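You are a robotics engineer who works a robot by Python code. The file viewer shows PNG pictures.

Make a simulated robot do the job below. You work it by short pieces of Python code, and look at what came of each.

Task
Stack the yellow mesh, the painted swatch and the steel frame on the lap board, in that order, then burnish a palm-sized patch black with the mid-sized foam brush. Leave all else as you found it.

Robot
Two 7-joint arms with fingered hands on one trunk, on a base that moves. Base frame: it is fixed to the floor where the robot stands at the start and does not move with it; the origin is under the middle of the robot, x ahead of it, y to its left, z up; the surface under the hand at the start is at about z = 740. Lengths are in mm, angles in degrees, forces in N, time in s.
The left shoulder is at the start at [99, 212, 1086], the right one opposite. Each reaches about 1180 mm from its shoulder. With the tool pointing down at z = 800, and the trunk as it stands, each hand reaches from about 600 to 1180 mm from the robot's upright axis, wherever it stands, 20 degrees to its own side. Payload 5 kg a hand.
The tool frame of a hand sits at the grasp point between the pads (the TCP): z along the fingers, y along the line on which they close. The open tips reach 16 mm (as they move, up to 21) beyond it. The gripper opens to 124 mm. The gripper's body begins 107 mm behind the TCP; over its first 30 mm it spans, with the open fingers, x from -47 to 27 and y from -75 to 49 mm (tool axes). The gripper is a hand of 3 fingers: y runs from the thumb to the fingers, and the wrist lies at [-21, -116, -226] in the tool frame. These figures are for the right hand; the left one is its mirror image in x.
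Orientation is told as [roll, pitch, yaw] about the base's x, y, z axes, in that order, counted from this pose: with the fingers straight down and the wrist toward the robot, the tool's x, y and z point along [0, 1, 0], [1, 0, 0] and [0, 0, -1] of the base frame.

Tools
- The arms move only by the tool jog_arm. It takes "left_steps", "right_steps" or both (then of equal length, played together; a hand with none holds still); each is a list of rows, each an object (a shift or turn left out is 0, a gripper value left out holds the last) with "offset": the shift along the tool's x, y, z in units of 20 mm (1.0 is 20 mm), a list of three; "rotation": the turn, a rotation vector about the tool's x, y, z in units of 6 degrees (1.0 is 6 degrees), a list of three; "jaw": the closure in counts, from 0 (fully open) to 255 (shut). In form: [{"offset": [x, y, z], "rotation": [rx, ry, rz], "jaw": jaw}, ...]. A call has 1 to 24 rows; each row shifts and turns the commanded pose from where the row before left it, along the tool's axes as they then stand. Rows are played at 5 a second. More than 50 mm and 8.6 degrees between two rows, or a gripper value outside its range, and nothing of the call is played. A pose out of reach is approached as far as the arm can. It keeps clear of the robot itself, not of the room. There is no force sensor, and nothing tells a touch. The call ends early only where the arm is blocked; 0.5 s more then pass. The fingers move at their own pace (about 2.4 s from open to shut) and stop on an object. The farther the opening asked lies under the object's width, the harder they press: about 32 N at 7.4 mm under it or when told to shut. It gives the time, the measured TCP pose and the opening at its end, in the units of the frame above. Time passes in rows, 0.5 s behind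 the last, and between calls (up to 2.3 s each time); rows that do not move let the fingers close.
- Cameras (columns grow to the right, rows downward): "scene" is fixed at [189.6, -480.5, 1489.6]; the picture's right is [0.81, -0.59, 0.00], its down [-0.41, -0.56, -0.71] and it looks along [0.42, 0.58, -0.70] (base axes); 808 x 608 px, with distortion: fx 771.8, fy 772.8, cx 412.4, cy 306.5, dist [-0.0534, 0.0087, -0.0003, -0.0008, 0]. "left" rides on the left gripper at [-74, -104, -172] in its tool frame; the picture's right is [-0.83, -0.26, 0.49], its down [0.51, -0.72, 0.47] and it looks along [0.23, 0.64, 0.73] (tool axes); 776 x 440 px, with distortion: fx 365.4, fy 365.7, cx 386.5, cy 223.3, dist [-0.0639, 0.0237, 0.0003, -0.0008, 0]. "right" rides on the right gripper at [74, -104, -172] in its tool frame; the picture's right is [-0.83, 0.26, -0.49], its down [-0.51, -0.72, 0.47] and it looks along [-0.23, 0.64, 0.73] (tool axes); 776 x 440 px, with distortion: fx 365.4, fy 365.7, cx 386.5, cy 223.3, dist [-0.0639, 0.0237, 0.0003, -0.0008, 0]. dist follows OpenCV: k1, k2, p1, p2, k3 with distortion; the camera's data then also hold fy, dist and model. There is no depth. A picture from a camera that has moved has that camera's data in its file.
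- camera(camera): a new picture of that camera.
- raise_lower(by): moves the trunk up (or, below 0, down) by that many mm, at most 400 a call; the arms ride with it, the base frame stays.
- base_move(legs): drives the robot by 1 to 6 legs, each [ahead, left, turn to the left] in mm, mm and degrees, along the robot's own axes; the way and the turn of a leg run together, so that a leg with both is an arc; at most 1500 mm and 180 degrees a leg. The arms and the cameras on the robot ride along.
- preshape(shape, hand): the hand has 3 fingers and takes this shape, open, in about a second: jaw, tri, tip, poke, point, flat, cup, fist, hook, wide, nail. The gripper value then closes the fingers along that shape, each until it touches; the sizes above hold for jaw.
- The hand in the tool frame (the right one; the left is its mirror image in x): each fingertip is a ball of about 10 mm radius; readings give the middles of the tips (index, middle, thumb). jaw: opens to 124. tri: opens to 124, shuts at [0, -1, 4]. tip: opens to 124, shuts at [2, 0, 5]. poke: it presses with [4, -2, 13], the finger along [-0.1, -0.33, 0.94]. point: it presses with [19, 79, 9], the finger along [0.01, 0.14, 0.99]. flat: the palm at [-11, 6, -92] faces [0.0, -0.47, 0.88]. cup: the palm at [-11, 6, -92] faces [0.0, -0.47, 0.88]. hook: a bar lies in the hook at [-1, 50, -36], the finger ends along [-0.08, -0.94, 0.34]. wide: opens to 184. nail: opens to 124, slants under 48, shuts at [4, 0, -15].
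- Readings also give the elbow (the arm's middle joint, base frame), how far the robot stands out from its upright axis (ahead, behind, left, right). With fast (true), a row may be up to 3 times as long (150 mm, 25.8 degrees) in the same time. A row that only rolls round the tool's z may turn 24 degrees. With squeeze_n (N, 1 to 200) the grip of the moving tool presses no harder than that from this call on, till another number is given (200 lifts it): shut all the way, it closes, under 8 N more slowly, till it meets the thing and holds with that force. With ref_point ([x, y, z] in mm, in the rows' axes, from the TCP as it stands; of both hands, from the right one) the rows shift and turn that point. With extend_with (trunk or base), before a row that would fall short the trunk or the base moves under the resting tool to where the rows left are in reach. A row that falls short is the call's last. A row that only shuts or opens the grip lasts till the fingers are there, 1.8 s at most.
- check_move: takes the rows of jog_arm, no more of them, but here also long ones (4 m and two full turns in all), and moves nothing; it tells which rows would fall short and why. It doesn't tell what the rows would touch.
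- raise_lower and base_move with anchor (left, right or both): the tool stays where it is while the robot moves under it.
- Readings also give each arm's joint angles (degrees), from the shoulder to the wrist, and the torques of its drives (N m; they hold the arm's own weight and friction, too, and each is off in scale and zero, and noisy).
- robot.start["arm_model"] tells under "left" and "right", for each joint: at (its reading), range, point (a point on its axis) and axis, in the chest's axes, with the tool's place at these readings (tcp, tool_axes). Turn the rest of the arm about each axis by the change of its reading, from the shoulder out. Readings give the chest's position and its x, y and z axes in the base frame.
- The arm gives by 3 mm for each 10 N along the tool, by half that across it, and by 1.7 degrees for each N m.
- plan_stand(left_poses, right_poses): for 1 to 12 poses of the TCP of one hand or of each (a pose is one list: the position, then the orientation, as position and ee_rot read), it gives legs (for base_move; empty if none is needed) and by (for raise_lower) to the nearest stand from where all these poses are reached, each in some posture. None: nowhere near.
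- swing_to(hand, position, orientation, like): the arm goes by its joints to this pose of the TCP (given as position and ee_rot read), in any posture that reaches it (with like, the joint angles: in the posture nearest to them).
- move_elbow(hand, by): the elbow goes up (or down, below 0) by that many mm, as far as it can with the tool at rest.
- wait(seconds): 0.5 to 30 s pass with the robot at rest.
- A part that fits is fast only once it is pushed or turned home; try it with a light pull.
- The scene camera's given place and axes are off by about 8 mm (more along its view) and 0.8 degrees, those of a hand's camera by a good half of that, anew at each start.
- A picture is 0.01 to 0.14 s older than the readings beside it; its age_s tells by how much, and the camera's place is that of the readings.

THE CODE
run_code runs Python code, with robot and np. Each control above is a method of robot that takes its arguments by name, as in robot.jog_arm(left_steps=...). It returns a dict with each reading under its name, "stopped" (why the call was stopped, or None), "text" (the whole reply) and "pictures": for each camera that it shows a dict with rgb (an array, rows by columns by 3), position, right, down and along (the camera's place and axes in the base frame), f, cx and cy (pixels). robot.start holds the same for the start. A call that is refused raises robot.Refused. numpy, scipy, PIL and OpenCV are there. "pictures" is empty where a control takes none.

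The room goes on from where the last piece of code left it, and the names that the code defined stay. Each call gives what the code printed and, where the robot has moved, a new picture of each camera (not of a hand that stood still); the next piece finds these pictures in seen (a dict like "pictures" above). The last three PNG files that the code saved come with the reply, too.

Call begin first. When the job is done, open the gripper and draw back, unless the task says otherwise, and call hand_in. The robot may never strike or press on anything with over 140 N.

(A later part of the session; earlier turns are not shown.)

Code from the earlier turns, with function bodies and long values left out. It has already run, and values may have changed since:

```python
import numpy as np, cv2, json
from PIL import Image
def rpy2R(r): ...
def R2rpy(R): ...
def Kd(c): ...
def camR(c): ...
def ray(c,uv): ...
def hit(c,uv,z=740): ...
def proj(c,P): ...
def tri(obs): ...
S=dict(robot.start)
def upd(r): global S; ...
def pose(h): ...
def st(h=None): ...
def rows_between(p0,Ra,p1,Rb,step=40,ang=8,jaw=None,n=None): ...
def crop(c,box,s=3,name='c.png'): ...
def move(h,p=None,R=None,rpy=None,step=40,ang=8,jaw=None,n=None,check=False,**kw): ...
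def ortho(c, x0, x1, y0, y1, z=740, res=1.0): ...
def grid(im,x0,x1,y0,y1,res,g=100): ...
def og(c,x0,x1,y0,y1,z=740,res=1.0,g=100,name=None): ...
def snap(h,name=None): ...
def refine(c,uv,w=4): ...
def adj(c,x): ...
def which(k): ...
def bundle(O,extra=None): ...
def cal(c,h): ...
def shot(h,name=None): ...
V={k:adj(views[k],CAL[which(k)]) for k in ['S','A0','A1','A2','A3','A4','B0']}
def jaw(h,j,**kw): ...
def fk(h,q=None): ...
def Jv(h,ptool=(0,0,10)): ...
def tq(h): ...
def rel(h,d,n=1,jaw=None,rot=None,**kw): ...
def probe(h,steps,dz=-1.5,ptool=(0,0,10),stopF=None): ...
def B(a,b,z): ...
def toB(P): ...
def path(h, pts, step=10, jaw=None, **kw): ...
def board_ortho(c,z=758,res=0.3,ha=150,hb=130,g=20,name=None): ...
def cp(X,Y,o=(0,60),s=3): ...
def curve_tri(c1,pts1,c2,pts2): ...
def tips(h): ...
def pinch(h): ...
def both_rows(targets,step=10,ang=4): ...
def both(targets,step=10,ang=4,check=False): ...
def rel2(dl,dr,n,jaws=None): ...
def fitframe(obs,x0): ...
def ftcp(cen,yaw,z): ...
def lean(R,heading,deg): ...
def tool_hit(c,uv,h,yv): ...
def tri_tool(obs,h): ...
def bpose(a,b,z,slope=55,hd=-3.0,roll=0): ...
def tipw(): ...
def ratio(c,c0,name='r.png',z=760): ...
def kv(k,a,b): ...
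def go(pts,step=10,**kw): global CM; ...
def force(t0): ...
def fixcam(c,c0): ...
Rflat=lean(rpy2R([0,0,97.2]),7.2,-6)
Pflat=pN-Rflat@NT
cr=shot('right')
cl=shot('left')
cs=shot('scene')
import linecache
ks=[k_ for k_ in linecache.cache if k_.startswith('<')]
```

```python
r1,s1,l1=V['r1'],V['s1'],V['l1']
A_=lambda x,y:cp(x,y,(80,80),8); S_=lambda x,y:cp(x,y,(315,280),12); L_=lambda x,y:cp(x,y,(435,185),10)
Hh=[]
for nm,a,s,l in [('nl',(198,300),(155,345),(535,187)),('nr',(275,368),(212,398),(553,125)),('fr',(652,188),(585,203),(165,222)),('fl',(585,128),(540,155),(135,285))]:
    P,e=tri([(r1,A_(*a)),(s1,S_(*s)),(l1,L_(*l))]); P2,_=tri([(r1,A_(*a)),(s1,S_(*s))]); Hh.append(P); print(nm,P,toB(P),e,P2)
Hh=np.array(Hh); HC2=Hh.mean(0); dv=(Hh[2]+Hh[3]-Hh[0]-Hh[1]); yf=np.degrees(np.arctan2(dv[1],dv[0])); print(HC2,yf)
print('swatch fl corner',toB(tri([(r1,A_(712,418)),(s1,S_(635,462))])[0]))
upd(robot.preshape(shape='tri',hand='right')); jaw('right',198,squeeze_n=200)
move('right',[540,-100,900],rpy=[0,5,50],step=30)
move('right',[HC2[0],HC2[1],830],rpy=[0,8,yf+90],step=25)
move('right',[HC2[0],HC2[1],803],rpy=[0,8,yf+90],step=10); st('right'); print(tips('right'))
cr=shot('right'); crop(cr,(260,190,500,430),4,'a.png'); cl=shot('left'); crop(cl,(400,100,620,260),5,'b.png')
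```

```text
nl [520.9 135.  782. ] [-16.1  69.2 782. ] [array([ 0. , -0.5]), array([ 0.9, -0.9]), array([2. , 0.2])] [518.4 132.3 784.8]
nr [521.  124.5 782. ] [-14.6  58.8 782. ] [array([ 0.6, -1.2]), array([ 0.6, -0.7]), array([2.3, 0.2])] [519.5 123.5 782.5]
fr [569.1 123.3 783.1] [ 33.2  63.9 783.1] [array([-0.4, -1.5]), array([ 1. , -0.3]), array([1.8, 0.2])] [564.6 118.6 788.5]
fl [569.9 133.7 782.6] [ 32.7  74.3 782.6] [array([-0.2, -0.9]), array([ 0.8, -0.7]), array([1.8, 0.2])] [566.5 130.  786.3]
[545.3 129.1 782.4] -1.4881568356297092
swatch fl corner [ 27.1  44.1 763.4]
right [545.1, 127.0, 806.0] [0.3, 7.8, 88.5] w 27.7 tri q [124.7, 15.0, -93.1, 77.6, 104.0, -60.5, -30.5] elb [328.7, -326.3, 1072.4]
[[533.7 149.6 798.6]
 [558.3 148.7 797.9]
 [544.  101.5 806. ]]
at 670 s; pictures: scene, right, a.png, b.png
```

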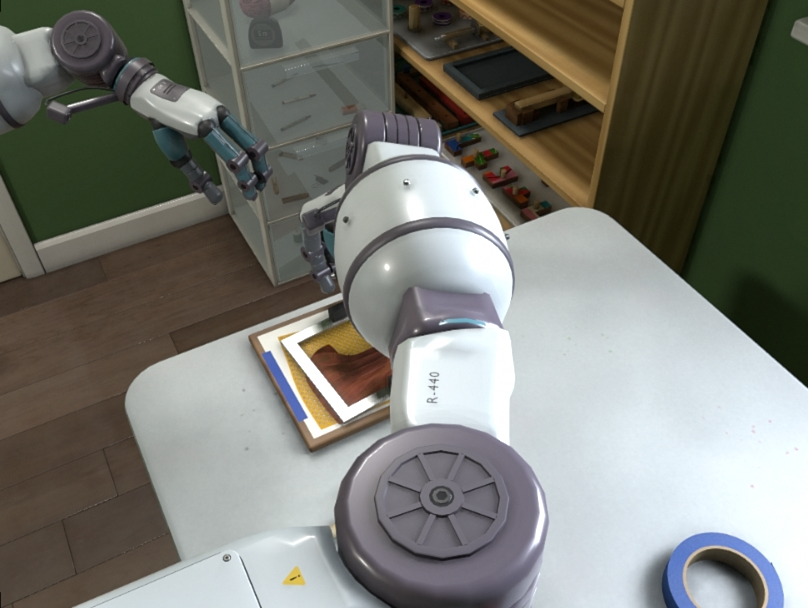

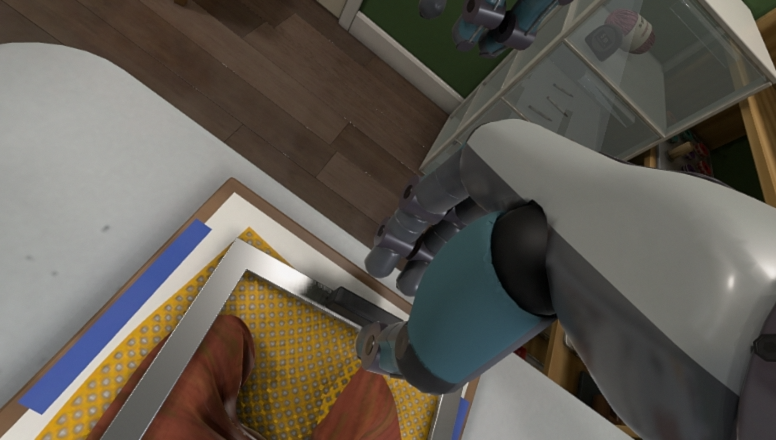

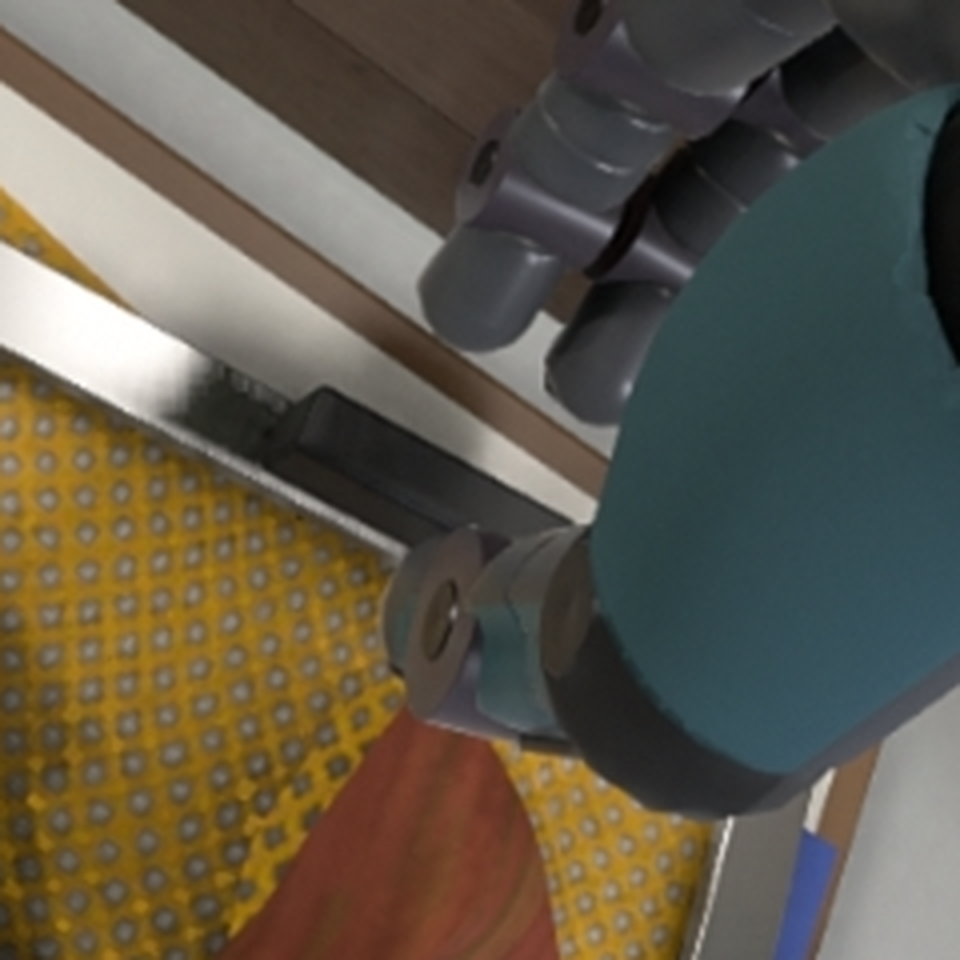

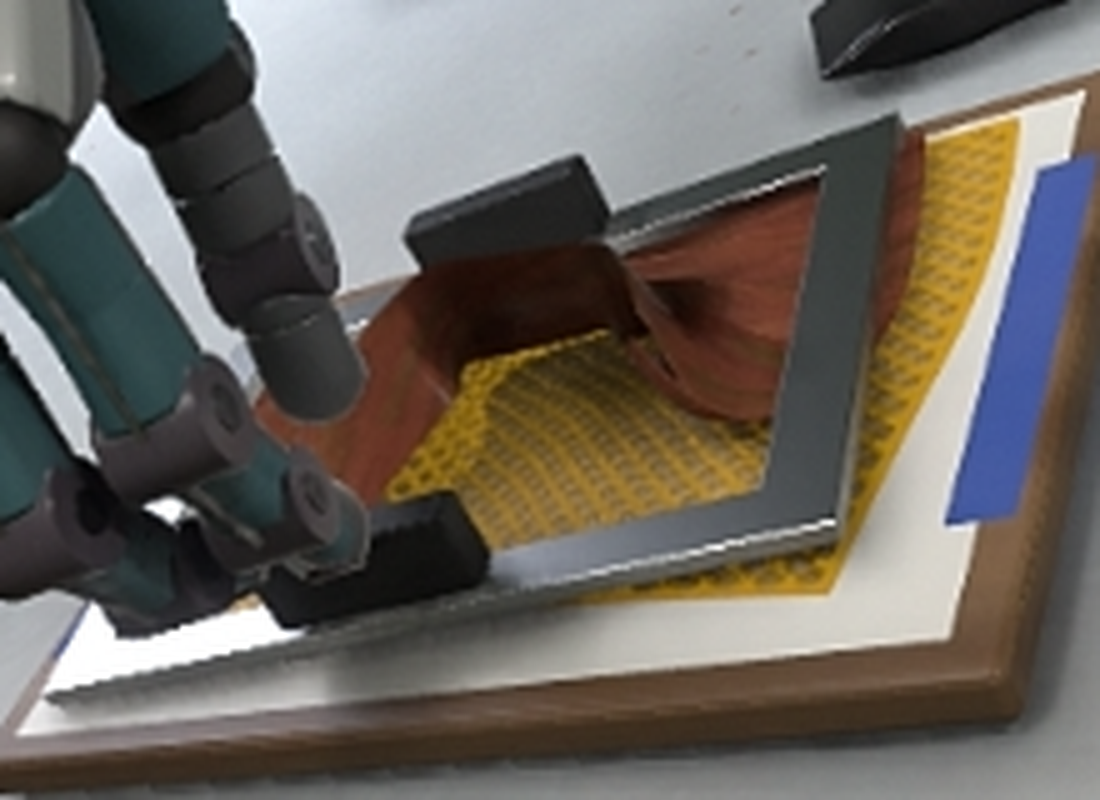

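```python
print(hit(cr,cp(325,386,(260,190),4),783),hit(cr,cp(297,447,(260,190),4),783))
move('right',[HC2[0]-1,HC2[1]+0.5,778],rpy=[0,8,yf+90],step=4); st('right'); print(tips('right'))
R=pose('right')[1]
r=upd(robot.jog_arm(right_steps=[{'jaw':j,'offset':(R.T@np.array([0,0,-0.2])/20).tolist()} for j in (210,220,232,245,255)])); jaw('right',255); st('right'); print(tips('right'),S['right_fingertips'])
rel('right',[0,0,15],n=5); upd(robot.wait(seconds=0.5)); st('right'); print(S['right_fingertips'])
cr=shot('right'); crop(cr,(160,190,500,440),3,'a.png'); cl=shot('left'); crop(cl,(400,100,620,260),5,'b.png')
```

```text
[521.6 129.4 783. ] [521.3 118.5 783. ]
right [543.6, 129.4, 776.1] [-0.1, 8.1, 88.5] w 27.7 tri q [123.5, 14.5, -94.7, 77.4, 102.9, -58.6, -30.6] elb [329.3, -328.1, 1063.6]
[[532.2 152.  768.5]
 [556.9 151.  767.9]
 [542.5 103.9 776.2]]
right [543.5, 129.9, 776.5] [-0.1, 7.8, 88.5] w 13.8 tri q [123.4, 14.6, -94.5, 77.3, 102.9, -58.5, -30.7] elb [329.9, -327.0, 1062.2]
[[532.9 144.4 770.8]
 [556.8 143.7 770.1]
 [542.2 118.  775.9]] [[11.0, 14.9, 3.7], [-12.9, 14.9, 4.4], [1.0, -11.7, 2.2]]
right [544.2, 129.0, 790.8] [-0.2, 8.1, 88.5] w 12.9 tri q [124.1, 14.7, -93.9, 77.8, 103.0, -59.5, -30.2] elb [328.7, -327.8, 1066.9]
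[[11.0, 14.9, 3.7], [-13.6, 14.3, 2.4], [1.4, -12.7, 2.0]]
at 676 s; pictures: scene, right, a.png, b.png
```

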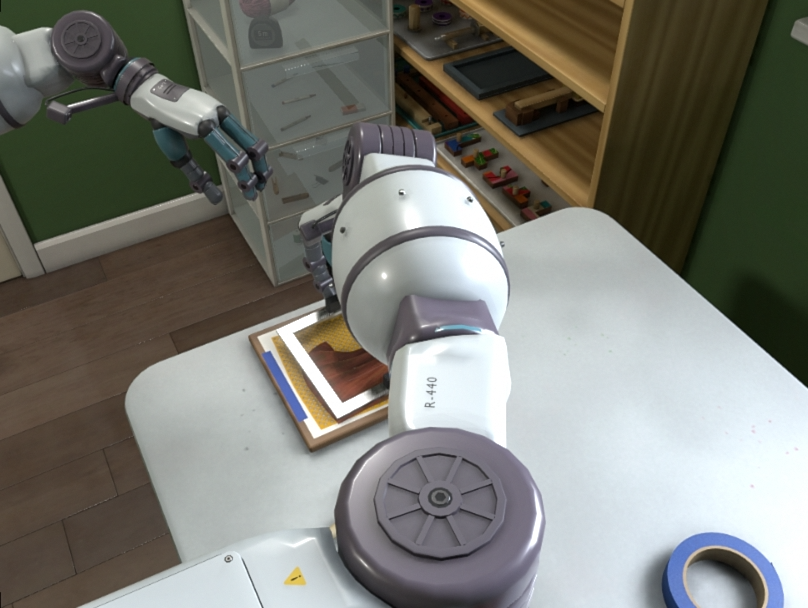

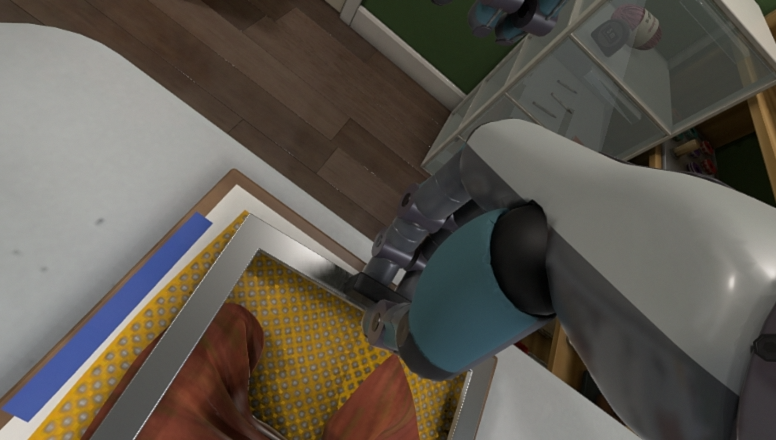

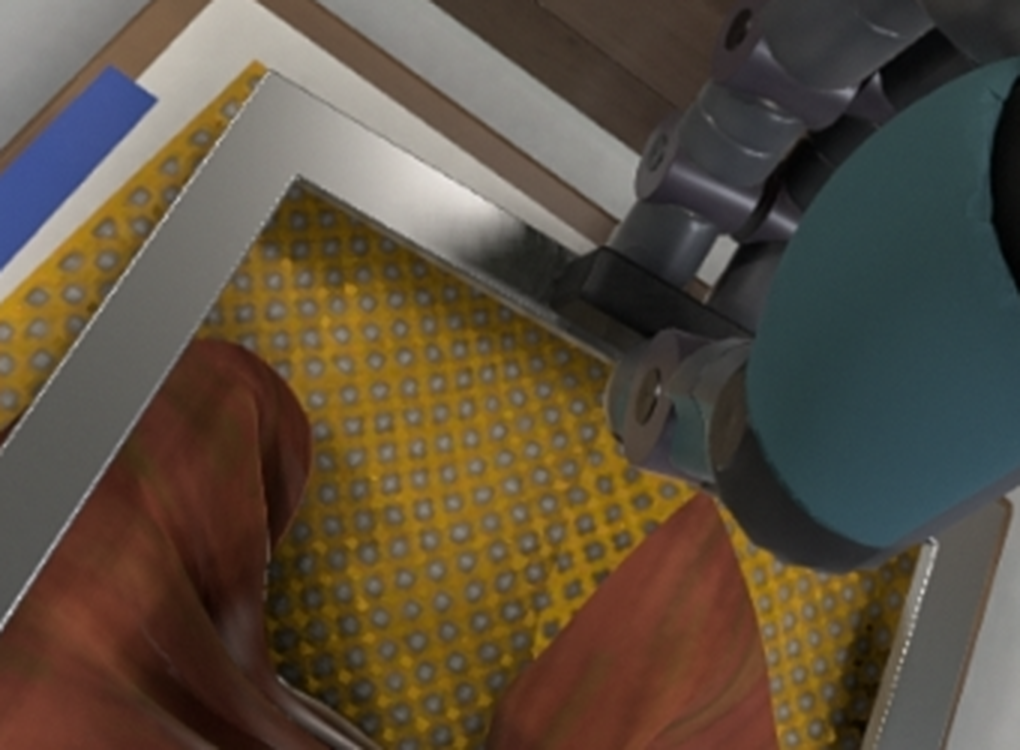

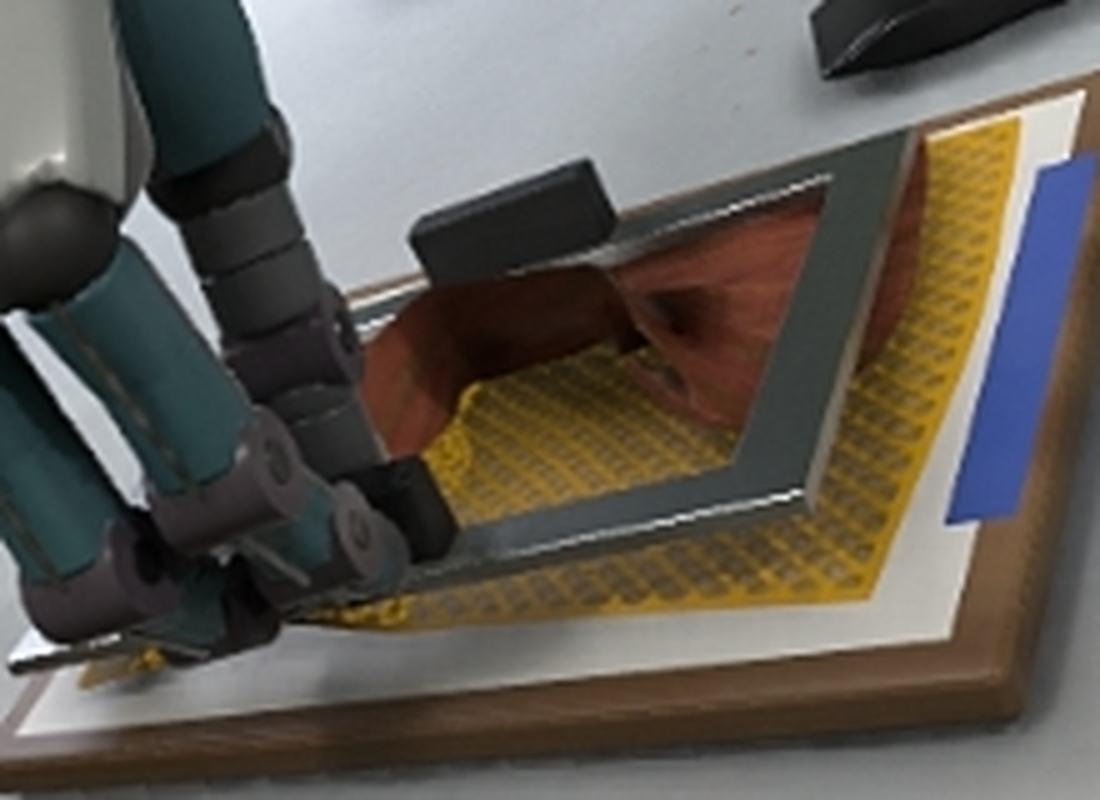

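```python
move('right',pose('right')[0]+[0,0,22],rpy=[0,11,yf+90],step=4,ang=1); upd(robot.wait(seconds=0.5)); st('right'); print(S['right_fingertips'])
cl=shot('left'); crop(cl,(380,80,620,260),4,'b.png')
rel('right',[0,0,25],n=5); upd(robot.wait(seconds=0.5)); print(S['right_fingertips'])
cr=shot('right'); crop(cr,(160,190,500,440),3,'a.png'); cl=shot('left'); crop(cl,(380,80,620,260),4,'c.png')
print(move('right',[640,-110,840],rpy=[0,11,86],check=True))
```

```text
right [545.0, 129.2, 813.5] [0.1, 10.7, 88.6] w 12.3 tri q [126.1, 13.4, -93.6, 76.8, 103.2, -63.1, -29.0] elb [332.3, -314.7, 1082.2]
[[11.7, 14.6, 3.4], [-13.6, 14.3, 2.4], [1.4, -12.7, 2.0]]
[[11.7, 14.6, 3.4], [-13.6, 14.3, 2.4], [1.4, -12.7, 2.0]]
every row is in reach
right fingertips at the last pose, as now bent (base frame): [[628.0, -97.0, 835.0], [653.0, -99.0, 836.0], [638.0, -124.0, 842.0]]
at 680 s; pictures: scene, right, b.png, a.png, c.png
```

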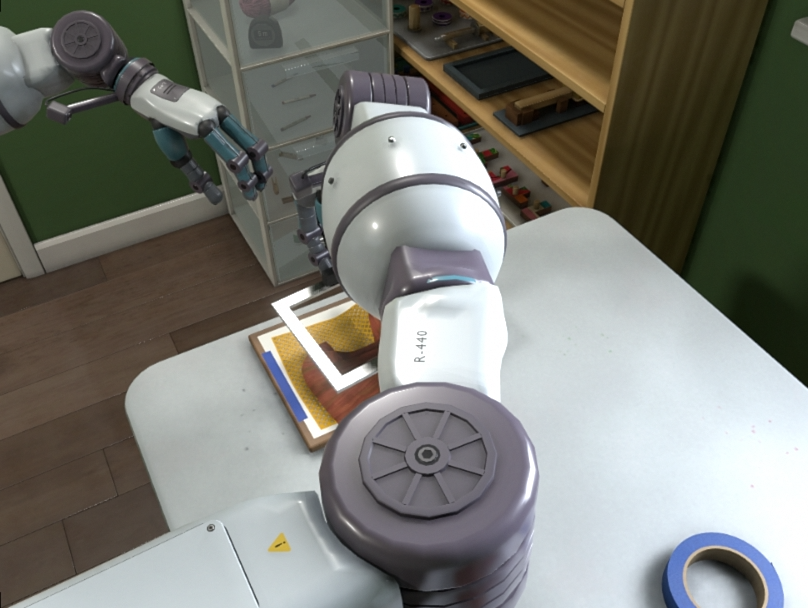

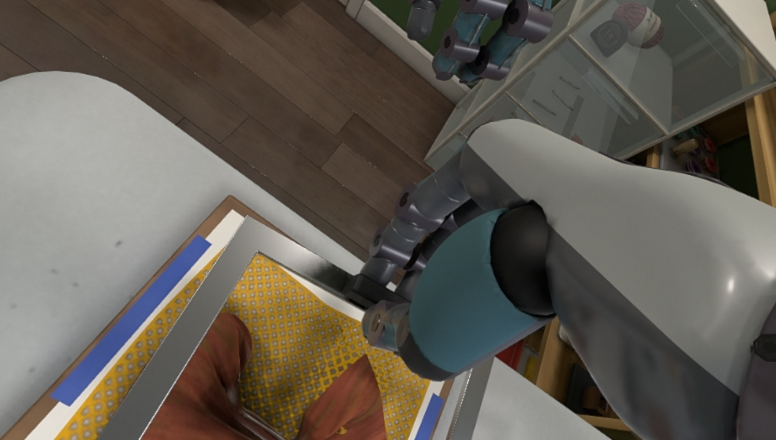

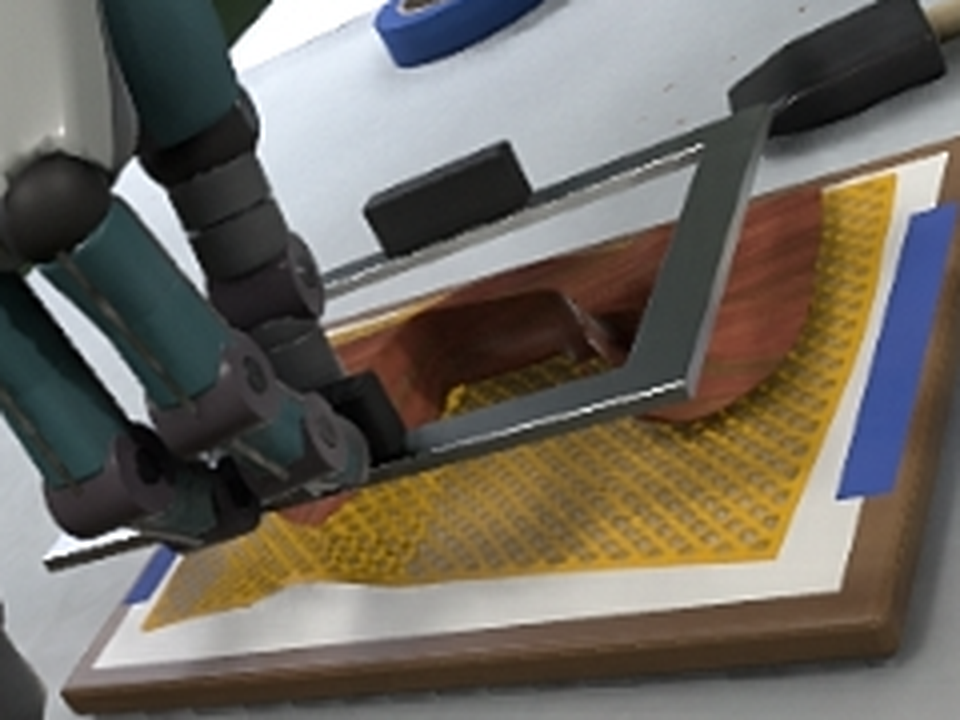

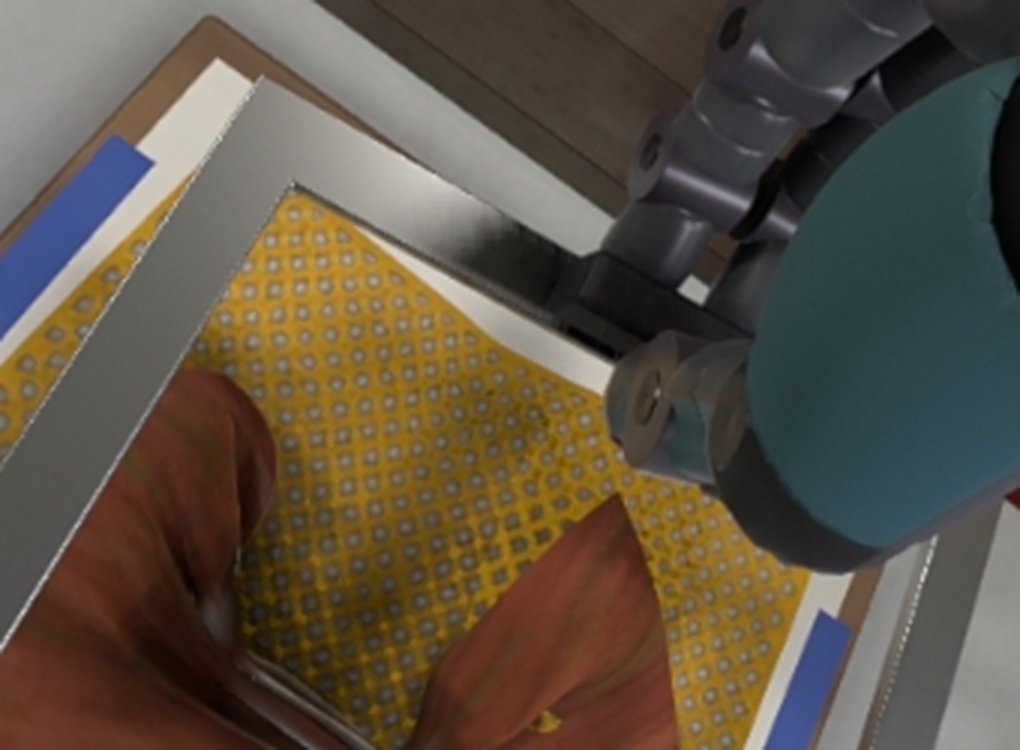

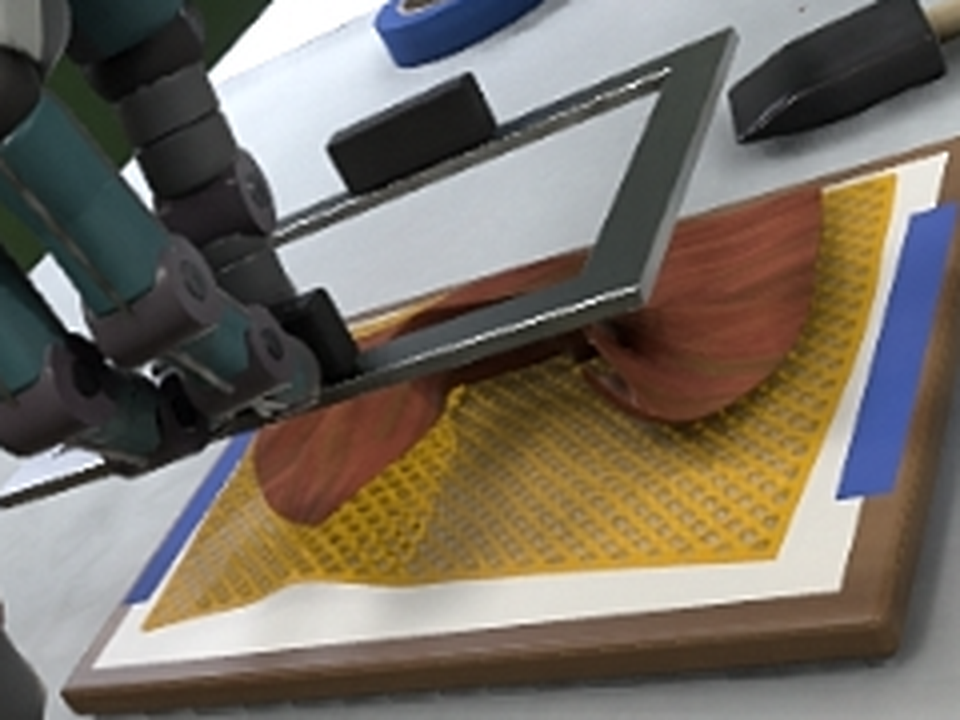

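```python
path('right',[([600,0,845],rpy2R([0,11,87])),([655,-118,830],rpy2R([0,11,86]))],step=14)
move('right',[655,-118,772],rpy=[0,11,86],step=6); st('right')
probe('right',12,dz=-1.2,stopF=4)
cl=shot('left'); Image.fromarray(cl['rgb']).save('a.png')
```

```text
right [655.7, -117.2, 773.0] [0.1, 11.0, 86.1] w 12.3 tri q [122.2, 26.8, -91.5, 64.2, 109.0, -69.1, -53.8] elb [298.8, -427.1, 1052.8]
cmd 771.8 [655.2, -116.9, 772.7] [0.1, 11.0, 86.1] Fz -1.3 [ 1.44 -0.34  0.9   1.52 -0.01 -0.14  0.11] tipz [4.5, 2.4, 2.0] 12.3
cmd 770.6 [656.8, -117.5, 771.2] [0.1, 11.0, 86.1] Fz -0.3 [ 0.56 -1.75 -0.46  1.46  0.07 -0.08  0.03] tipz [4.5, 2.4, 2.0] 12.3
cmd 769.4 [657.0, -117.7, 770.8] [0.1, 11.1, 86.1] Fz -0.7 [ 0.28 -0.49  1.01  0.7   0.05 -0.26  0.06] tipz [4.5, 2.4, 2.0] 12.3
cmd 768.2 [656.6, -117.5, 769.2] [-0.1, 11.0, 86.1] Fz -0.2 [ 1.31 -1.53 -1.11  1.22  0.03  0.01 -0.1 ] tipz [4.5, 2.4, 1.4] 12.3
cmd 767.0 [655.8, -118.1, 766.8] [-0.1, 11.1, 86.1] Fz 0.6 [-1.02 -1.59 -1.1   0.64  0.31 -0.18 -0.22] tipz [4.5, 2.4, 1.4] 12.3
cmd 765.8 [655.8, -118.2, 766.7] [-0.1, 11.1, 86.1] Fz 1.4 [-1.   -1.17 -0.33 -0.17  0.   -0.28 -0.24] tipz [4.5, 2.4, 1.4] 12.3
cmd 764.6 [656.2, -117.1, 764.4] [0.0, 11.2, 86.2] Fz -0.4 [ 1.11 -0.42 -0.72  1.39  0.03  0.09 -0.1 ] tipz [4.5, 2.4, 1.4] 12.4
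cmd 763.4 [656.1, -117.9, 764.0] [0.0, 11.2, 86.2] Fz 0.1 [-0.38 -1.93 -0.21  0.5   0.11 -0.11  0.02] tipz [4.5, 2.4, 1.4] 12.4
cmd 762.2 [655.7, -117.8, 761.4] [-0.1, 11.4, 86.2] Fz -0.0 [ 0.92 -0.8  -0.91  1.71 -0.02  0.06 -0.12] tipz [4.5, 2.4, 1.4] 12.4
cmd 761.0 [655.8, -117.9, 761.5] [-0.1, 11.4, 86.2] Fz 0.8 [-1.18 -1.7  -0.61  0.48  0.07  0.02 -0.08] tipz [4.5, 2.4, 1.4] 12.4
cmd 759.8 [655.9, -117.9, 761.2] [0.1, 11.2, 86.2] Fz 3.2 [-2.78 -1.76 -1.26  0.3  -0.21  0.03 -0.21] tipz [4.5, 2.4, 1.4] 12.4
cmd 758.6 [655.9, -117.9, 761.0] [0.1, 11.2, 86.2] Fz 6.5 [-5.27 -1.91 -3.83 -0.27 -0.29  0.08 -0.28] tipz [4.5, 2.4, 1.4] 12.8
at 693 s; pictures: scene, right, a.png
```

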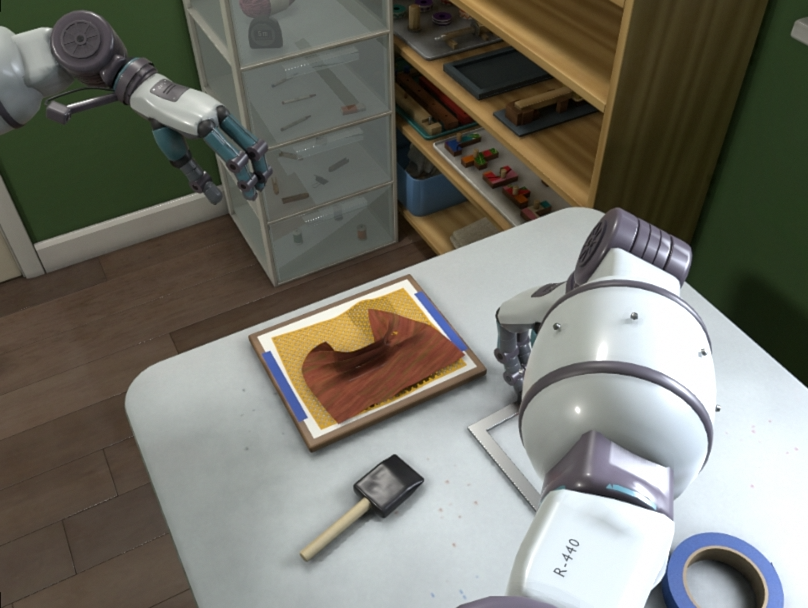

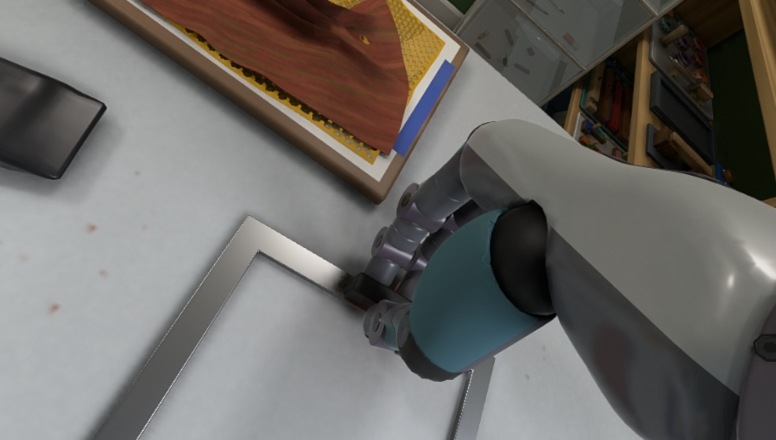

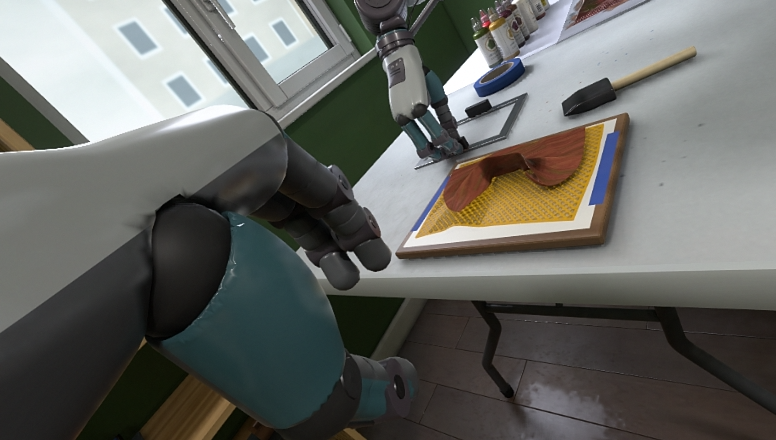

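```python
rel('right',[0,0,2]); FRAME_PARK=pose('right'); V['fpark']=shot('right')
R=pose('right')[1]
r=upd(robot.jog_arm(right_steps=[{'jaw':j,'offset':(R.T@np.array([0,0,0.5])/20).tolist()} for j in (240,230,222,215,208,200)])); upd(robot.wait(seconds=0.7)); print(S['right_width'])
rel('right',[0,0,45],n=6)
move('right',[560,-100,880],rpy=[0,0,40],step=25)
move('right',[500,-60,850],rpy=[0,0,10],step=25)
cr=shot('right'); V['r2']=cr; crop(cr,(0,60,400,400),3,'a.png')
move('right',[560,-330,920],rpy=[0,0,0],step=30)
move('left',[560,250,850],rpy=[0,-20,-55],step=25)
cl=shot('left'); V['l2']=cl; crop(cl,(380,60,776,380),3,'b.png')
cs=shot('scene'); V['s2']=cs; board_ortho(cs,759,0.3,name='c.png')
```

```text
27.7
at 705 s; pictures: scene, right, left, a.png, b.png, c.png
```

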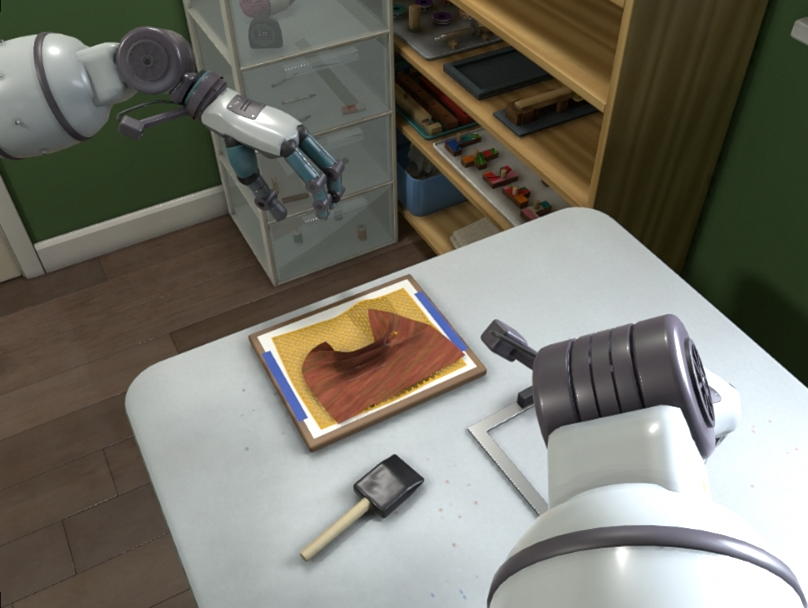

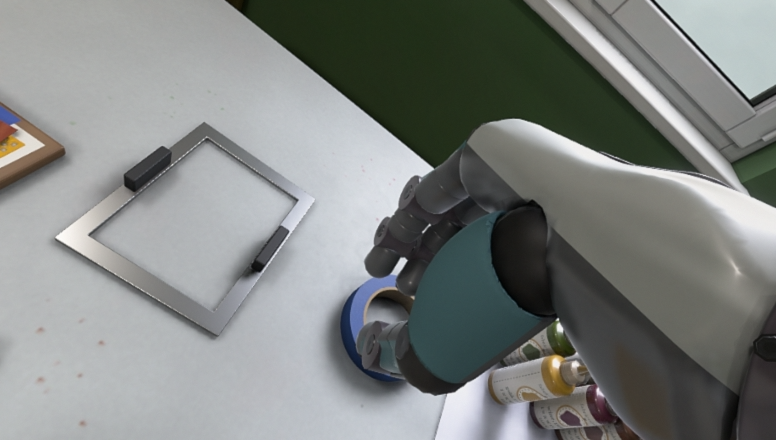

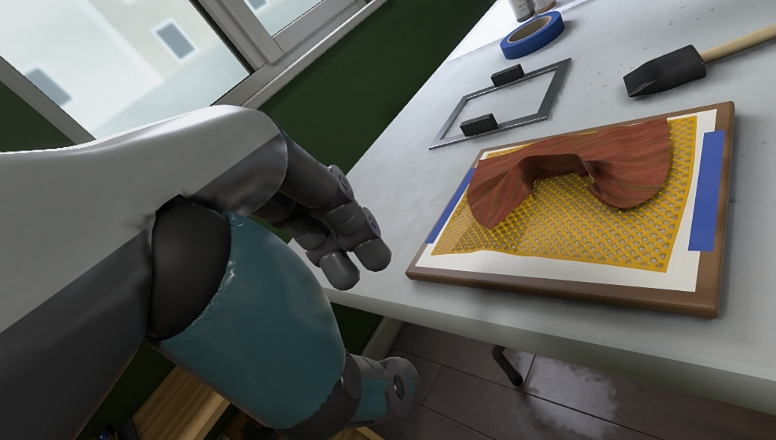

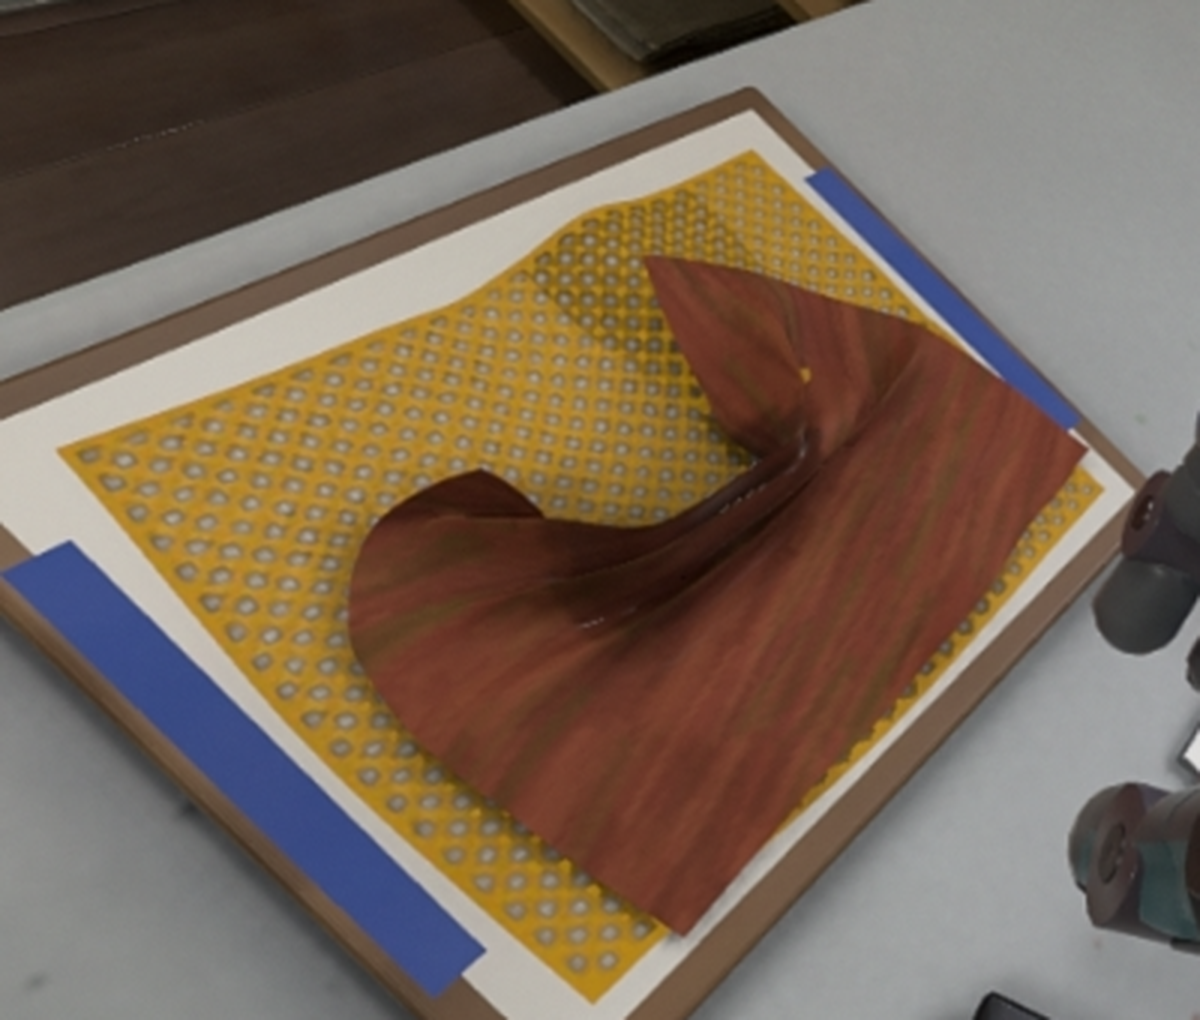

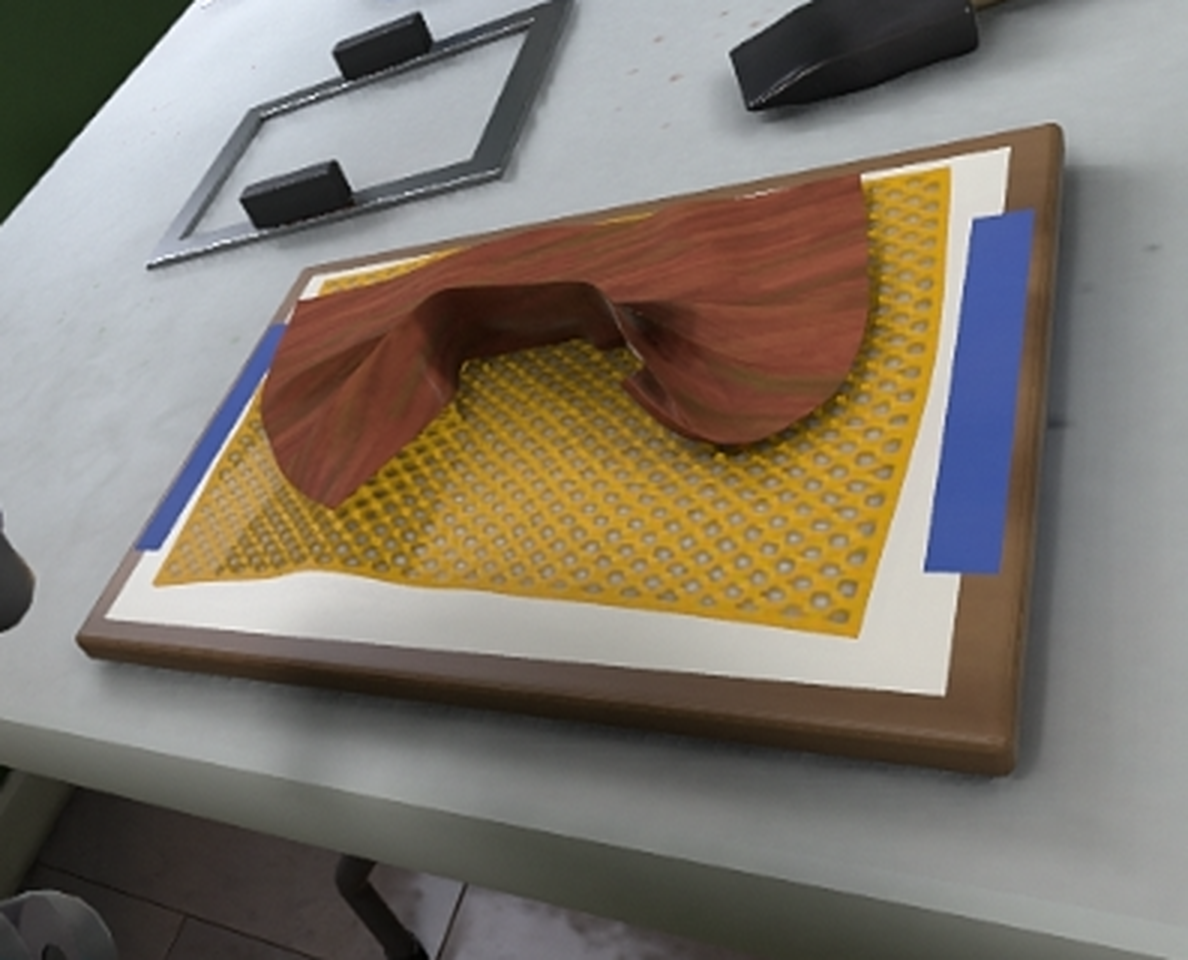

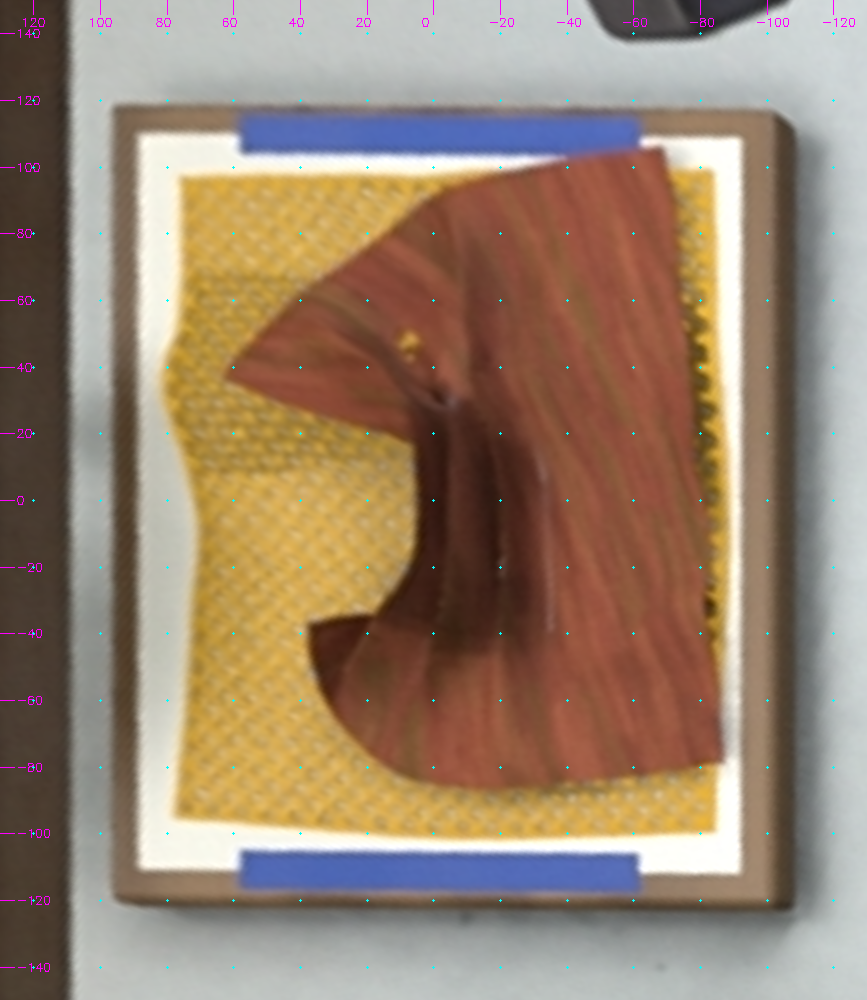

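```python
r2,l2,s2=V['r2'],V['l2'],V['s2']
crop(r2,(100,190,220,280),8,'a.png'); crop(l2,(560,140,690,230),8,'b.png'); crop(s2,(290,295,420,395),8,'c.png')
A_=lambda x,y:cp(x,y,(0,60),3); L_=lambda x,y:cp(x,y,(380,60),3)
for nm,a,l in [('sw nl',(482,470),(622,385)),('sw fl',(645,257),(333,508)),('sw nr',(683,935),(860,173)),('sw fr',(1087,452),(298,302)),('m nl',(58,448),(858,637)),('m fl',(752,150),(153,585)),('m nr',(594,1003),(948,167)),('m fr',(1104,489),(323,281))]:
    P,e=tri([(r2,A_(*a)),(l2,L_(*l))]); print(nm,toB(P),e)
```

```text
sw nl [-40.5  19.3 775.1] [array([ 1.8, -1.7]), array([2.2, 0.3])]
sw fl [ 36.6  52.8 765.8] [array([ 0.8, -0.9]), array([1.1, 0.4])]
sw nr [-77.1 -89.1 755.6] [array([ 1.3, -1.4]), array([ 1.5, -0.1])]
sw fr [111.4 -72.9 754.8] [array([ 0.9, -1.2]), array([1.2, 0.4])]
m nl [-94.   79.6 754. ] [array([ 1. , -0.5]), array([1.1, 0.2])]
m fl [102.2  76.  754. ] [array([ 0.5, -0.6]), array([0.7, 0.3])]
m nr [-97.8 -85.7 754.5] [array([ 1.7, -1.9]), array([ 2.1, -0.2])]
m fr [105.5 -85.7 754.2] [array([ 0.9, -1.1]), array([1.1, 0.4])]
at 705 s; pictures: a.png, b.png, c.png
```

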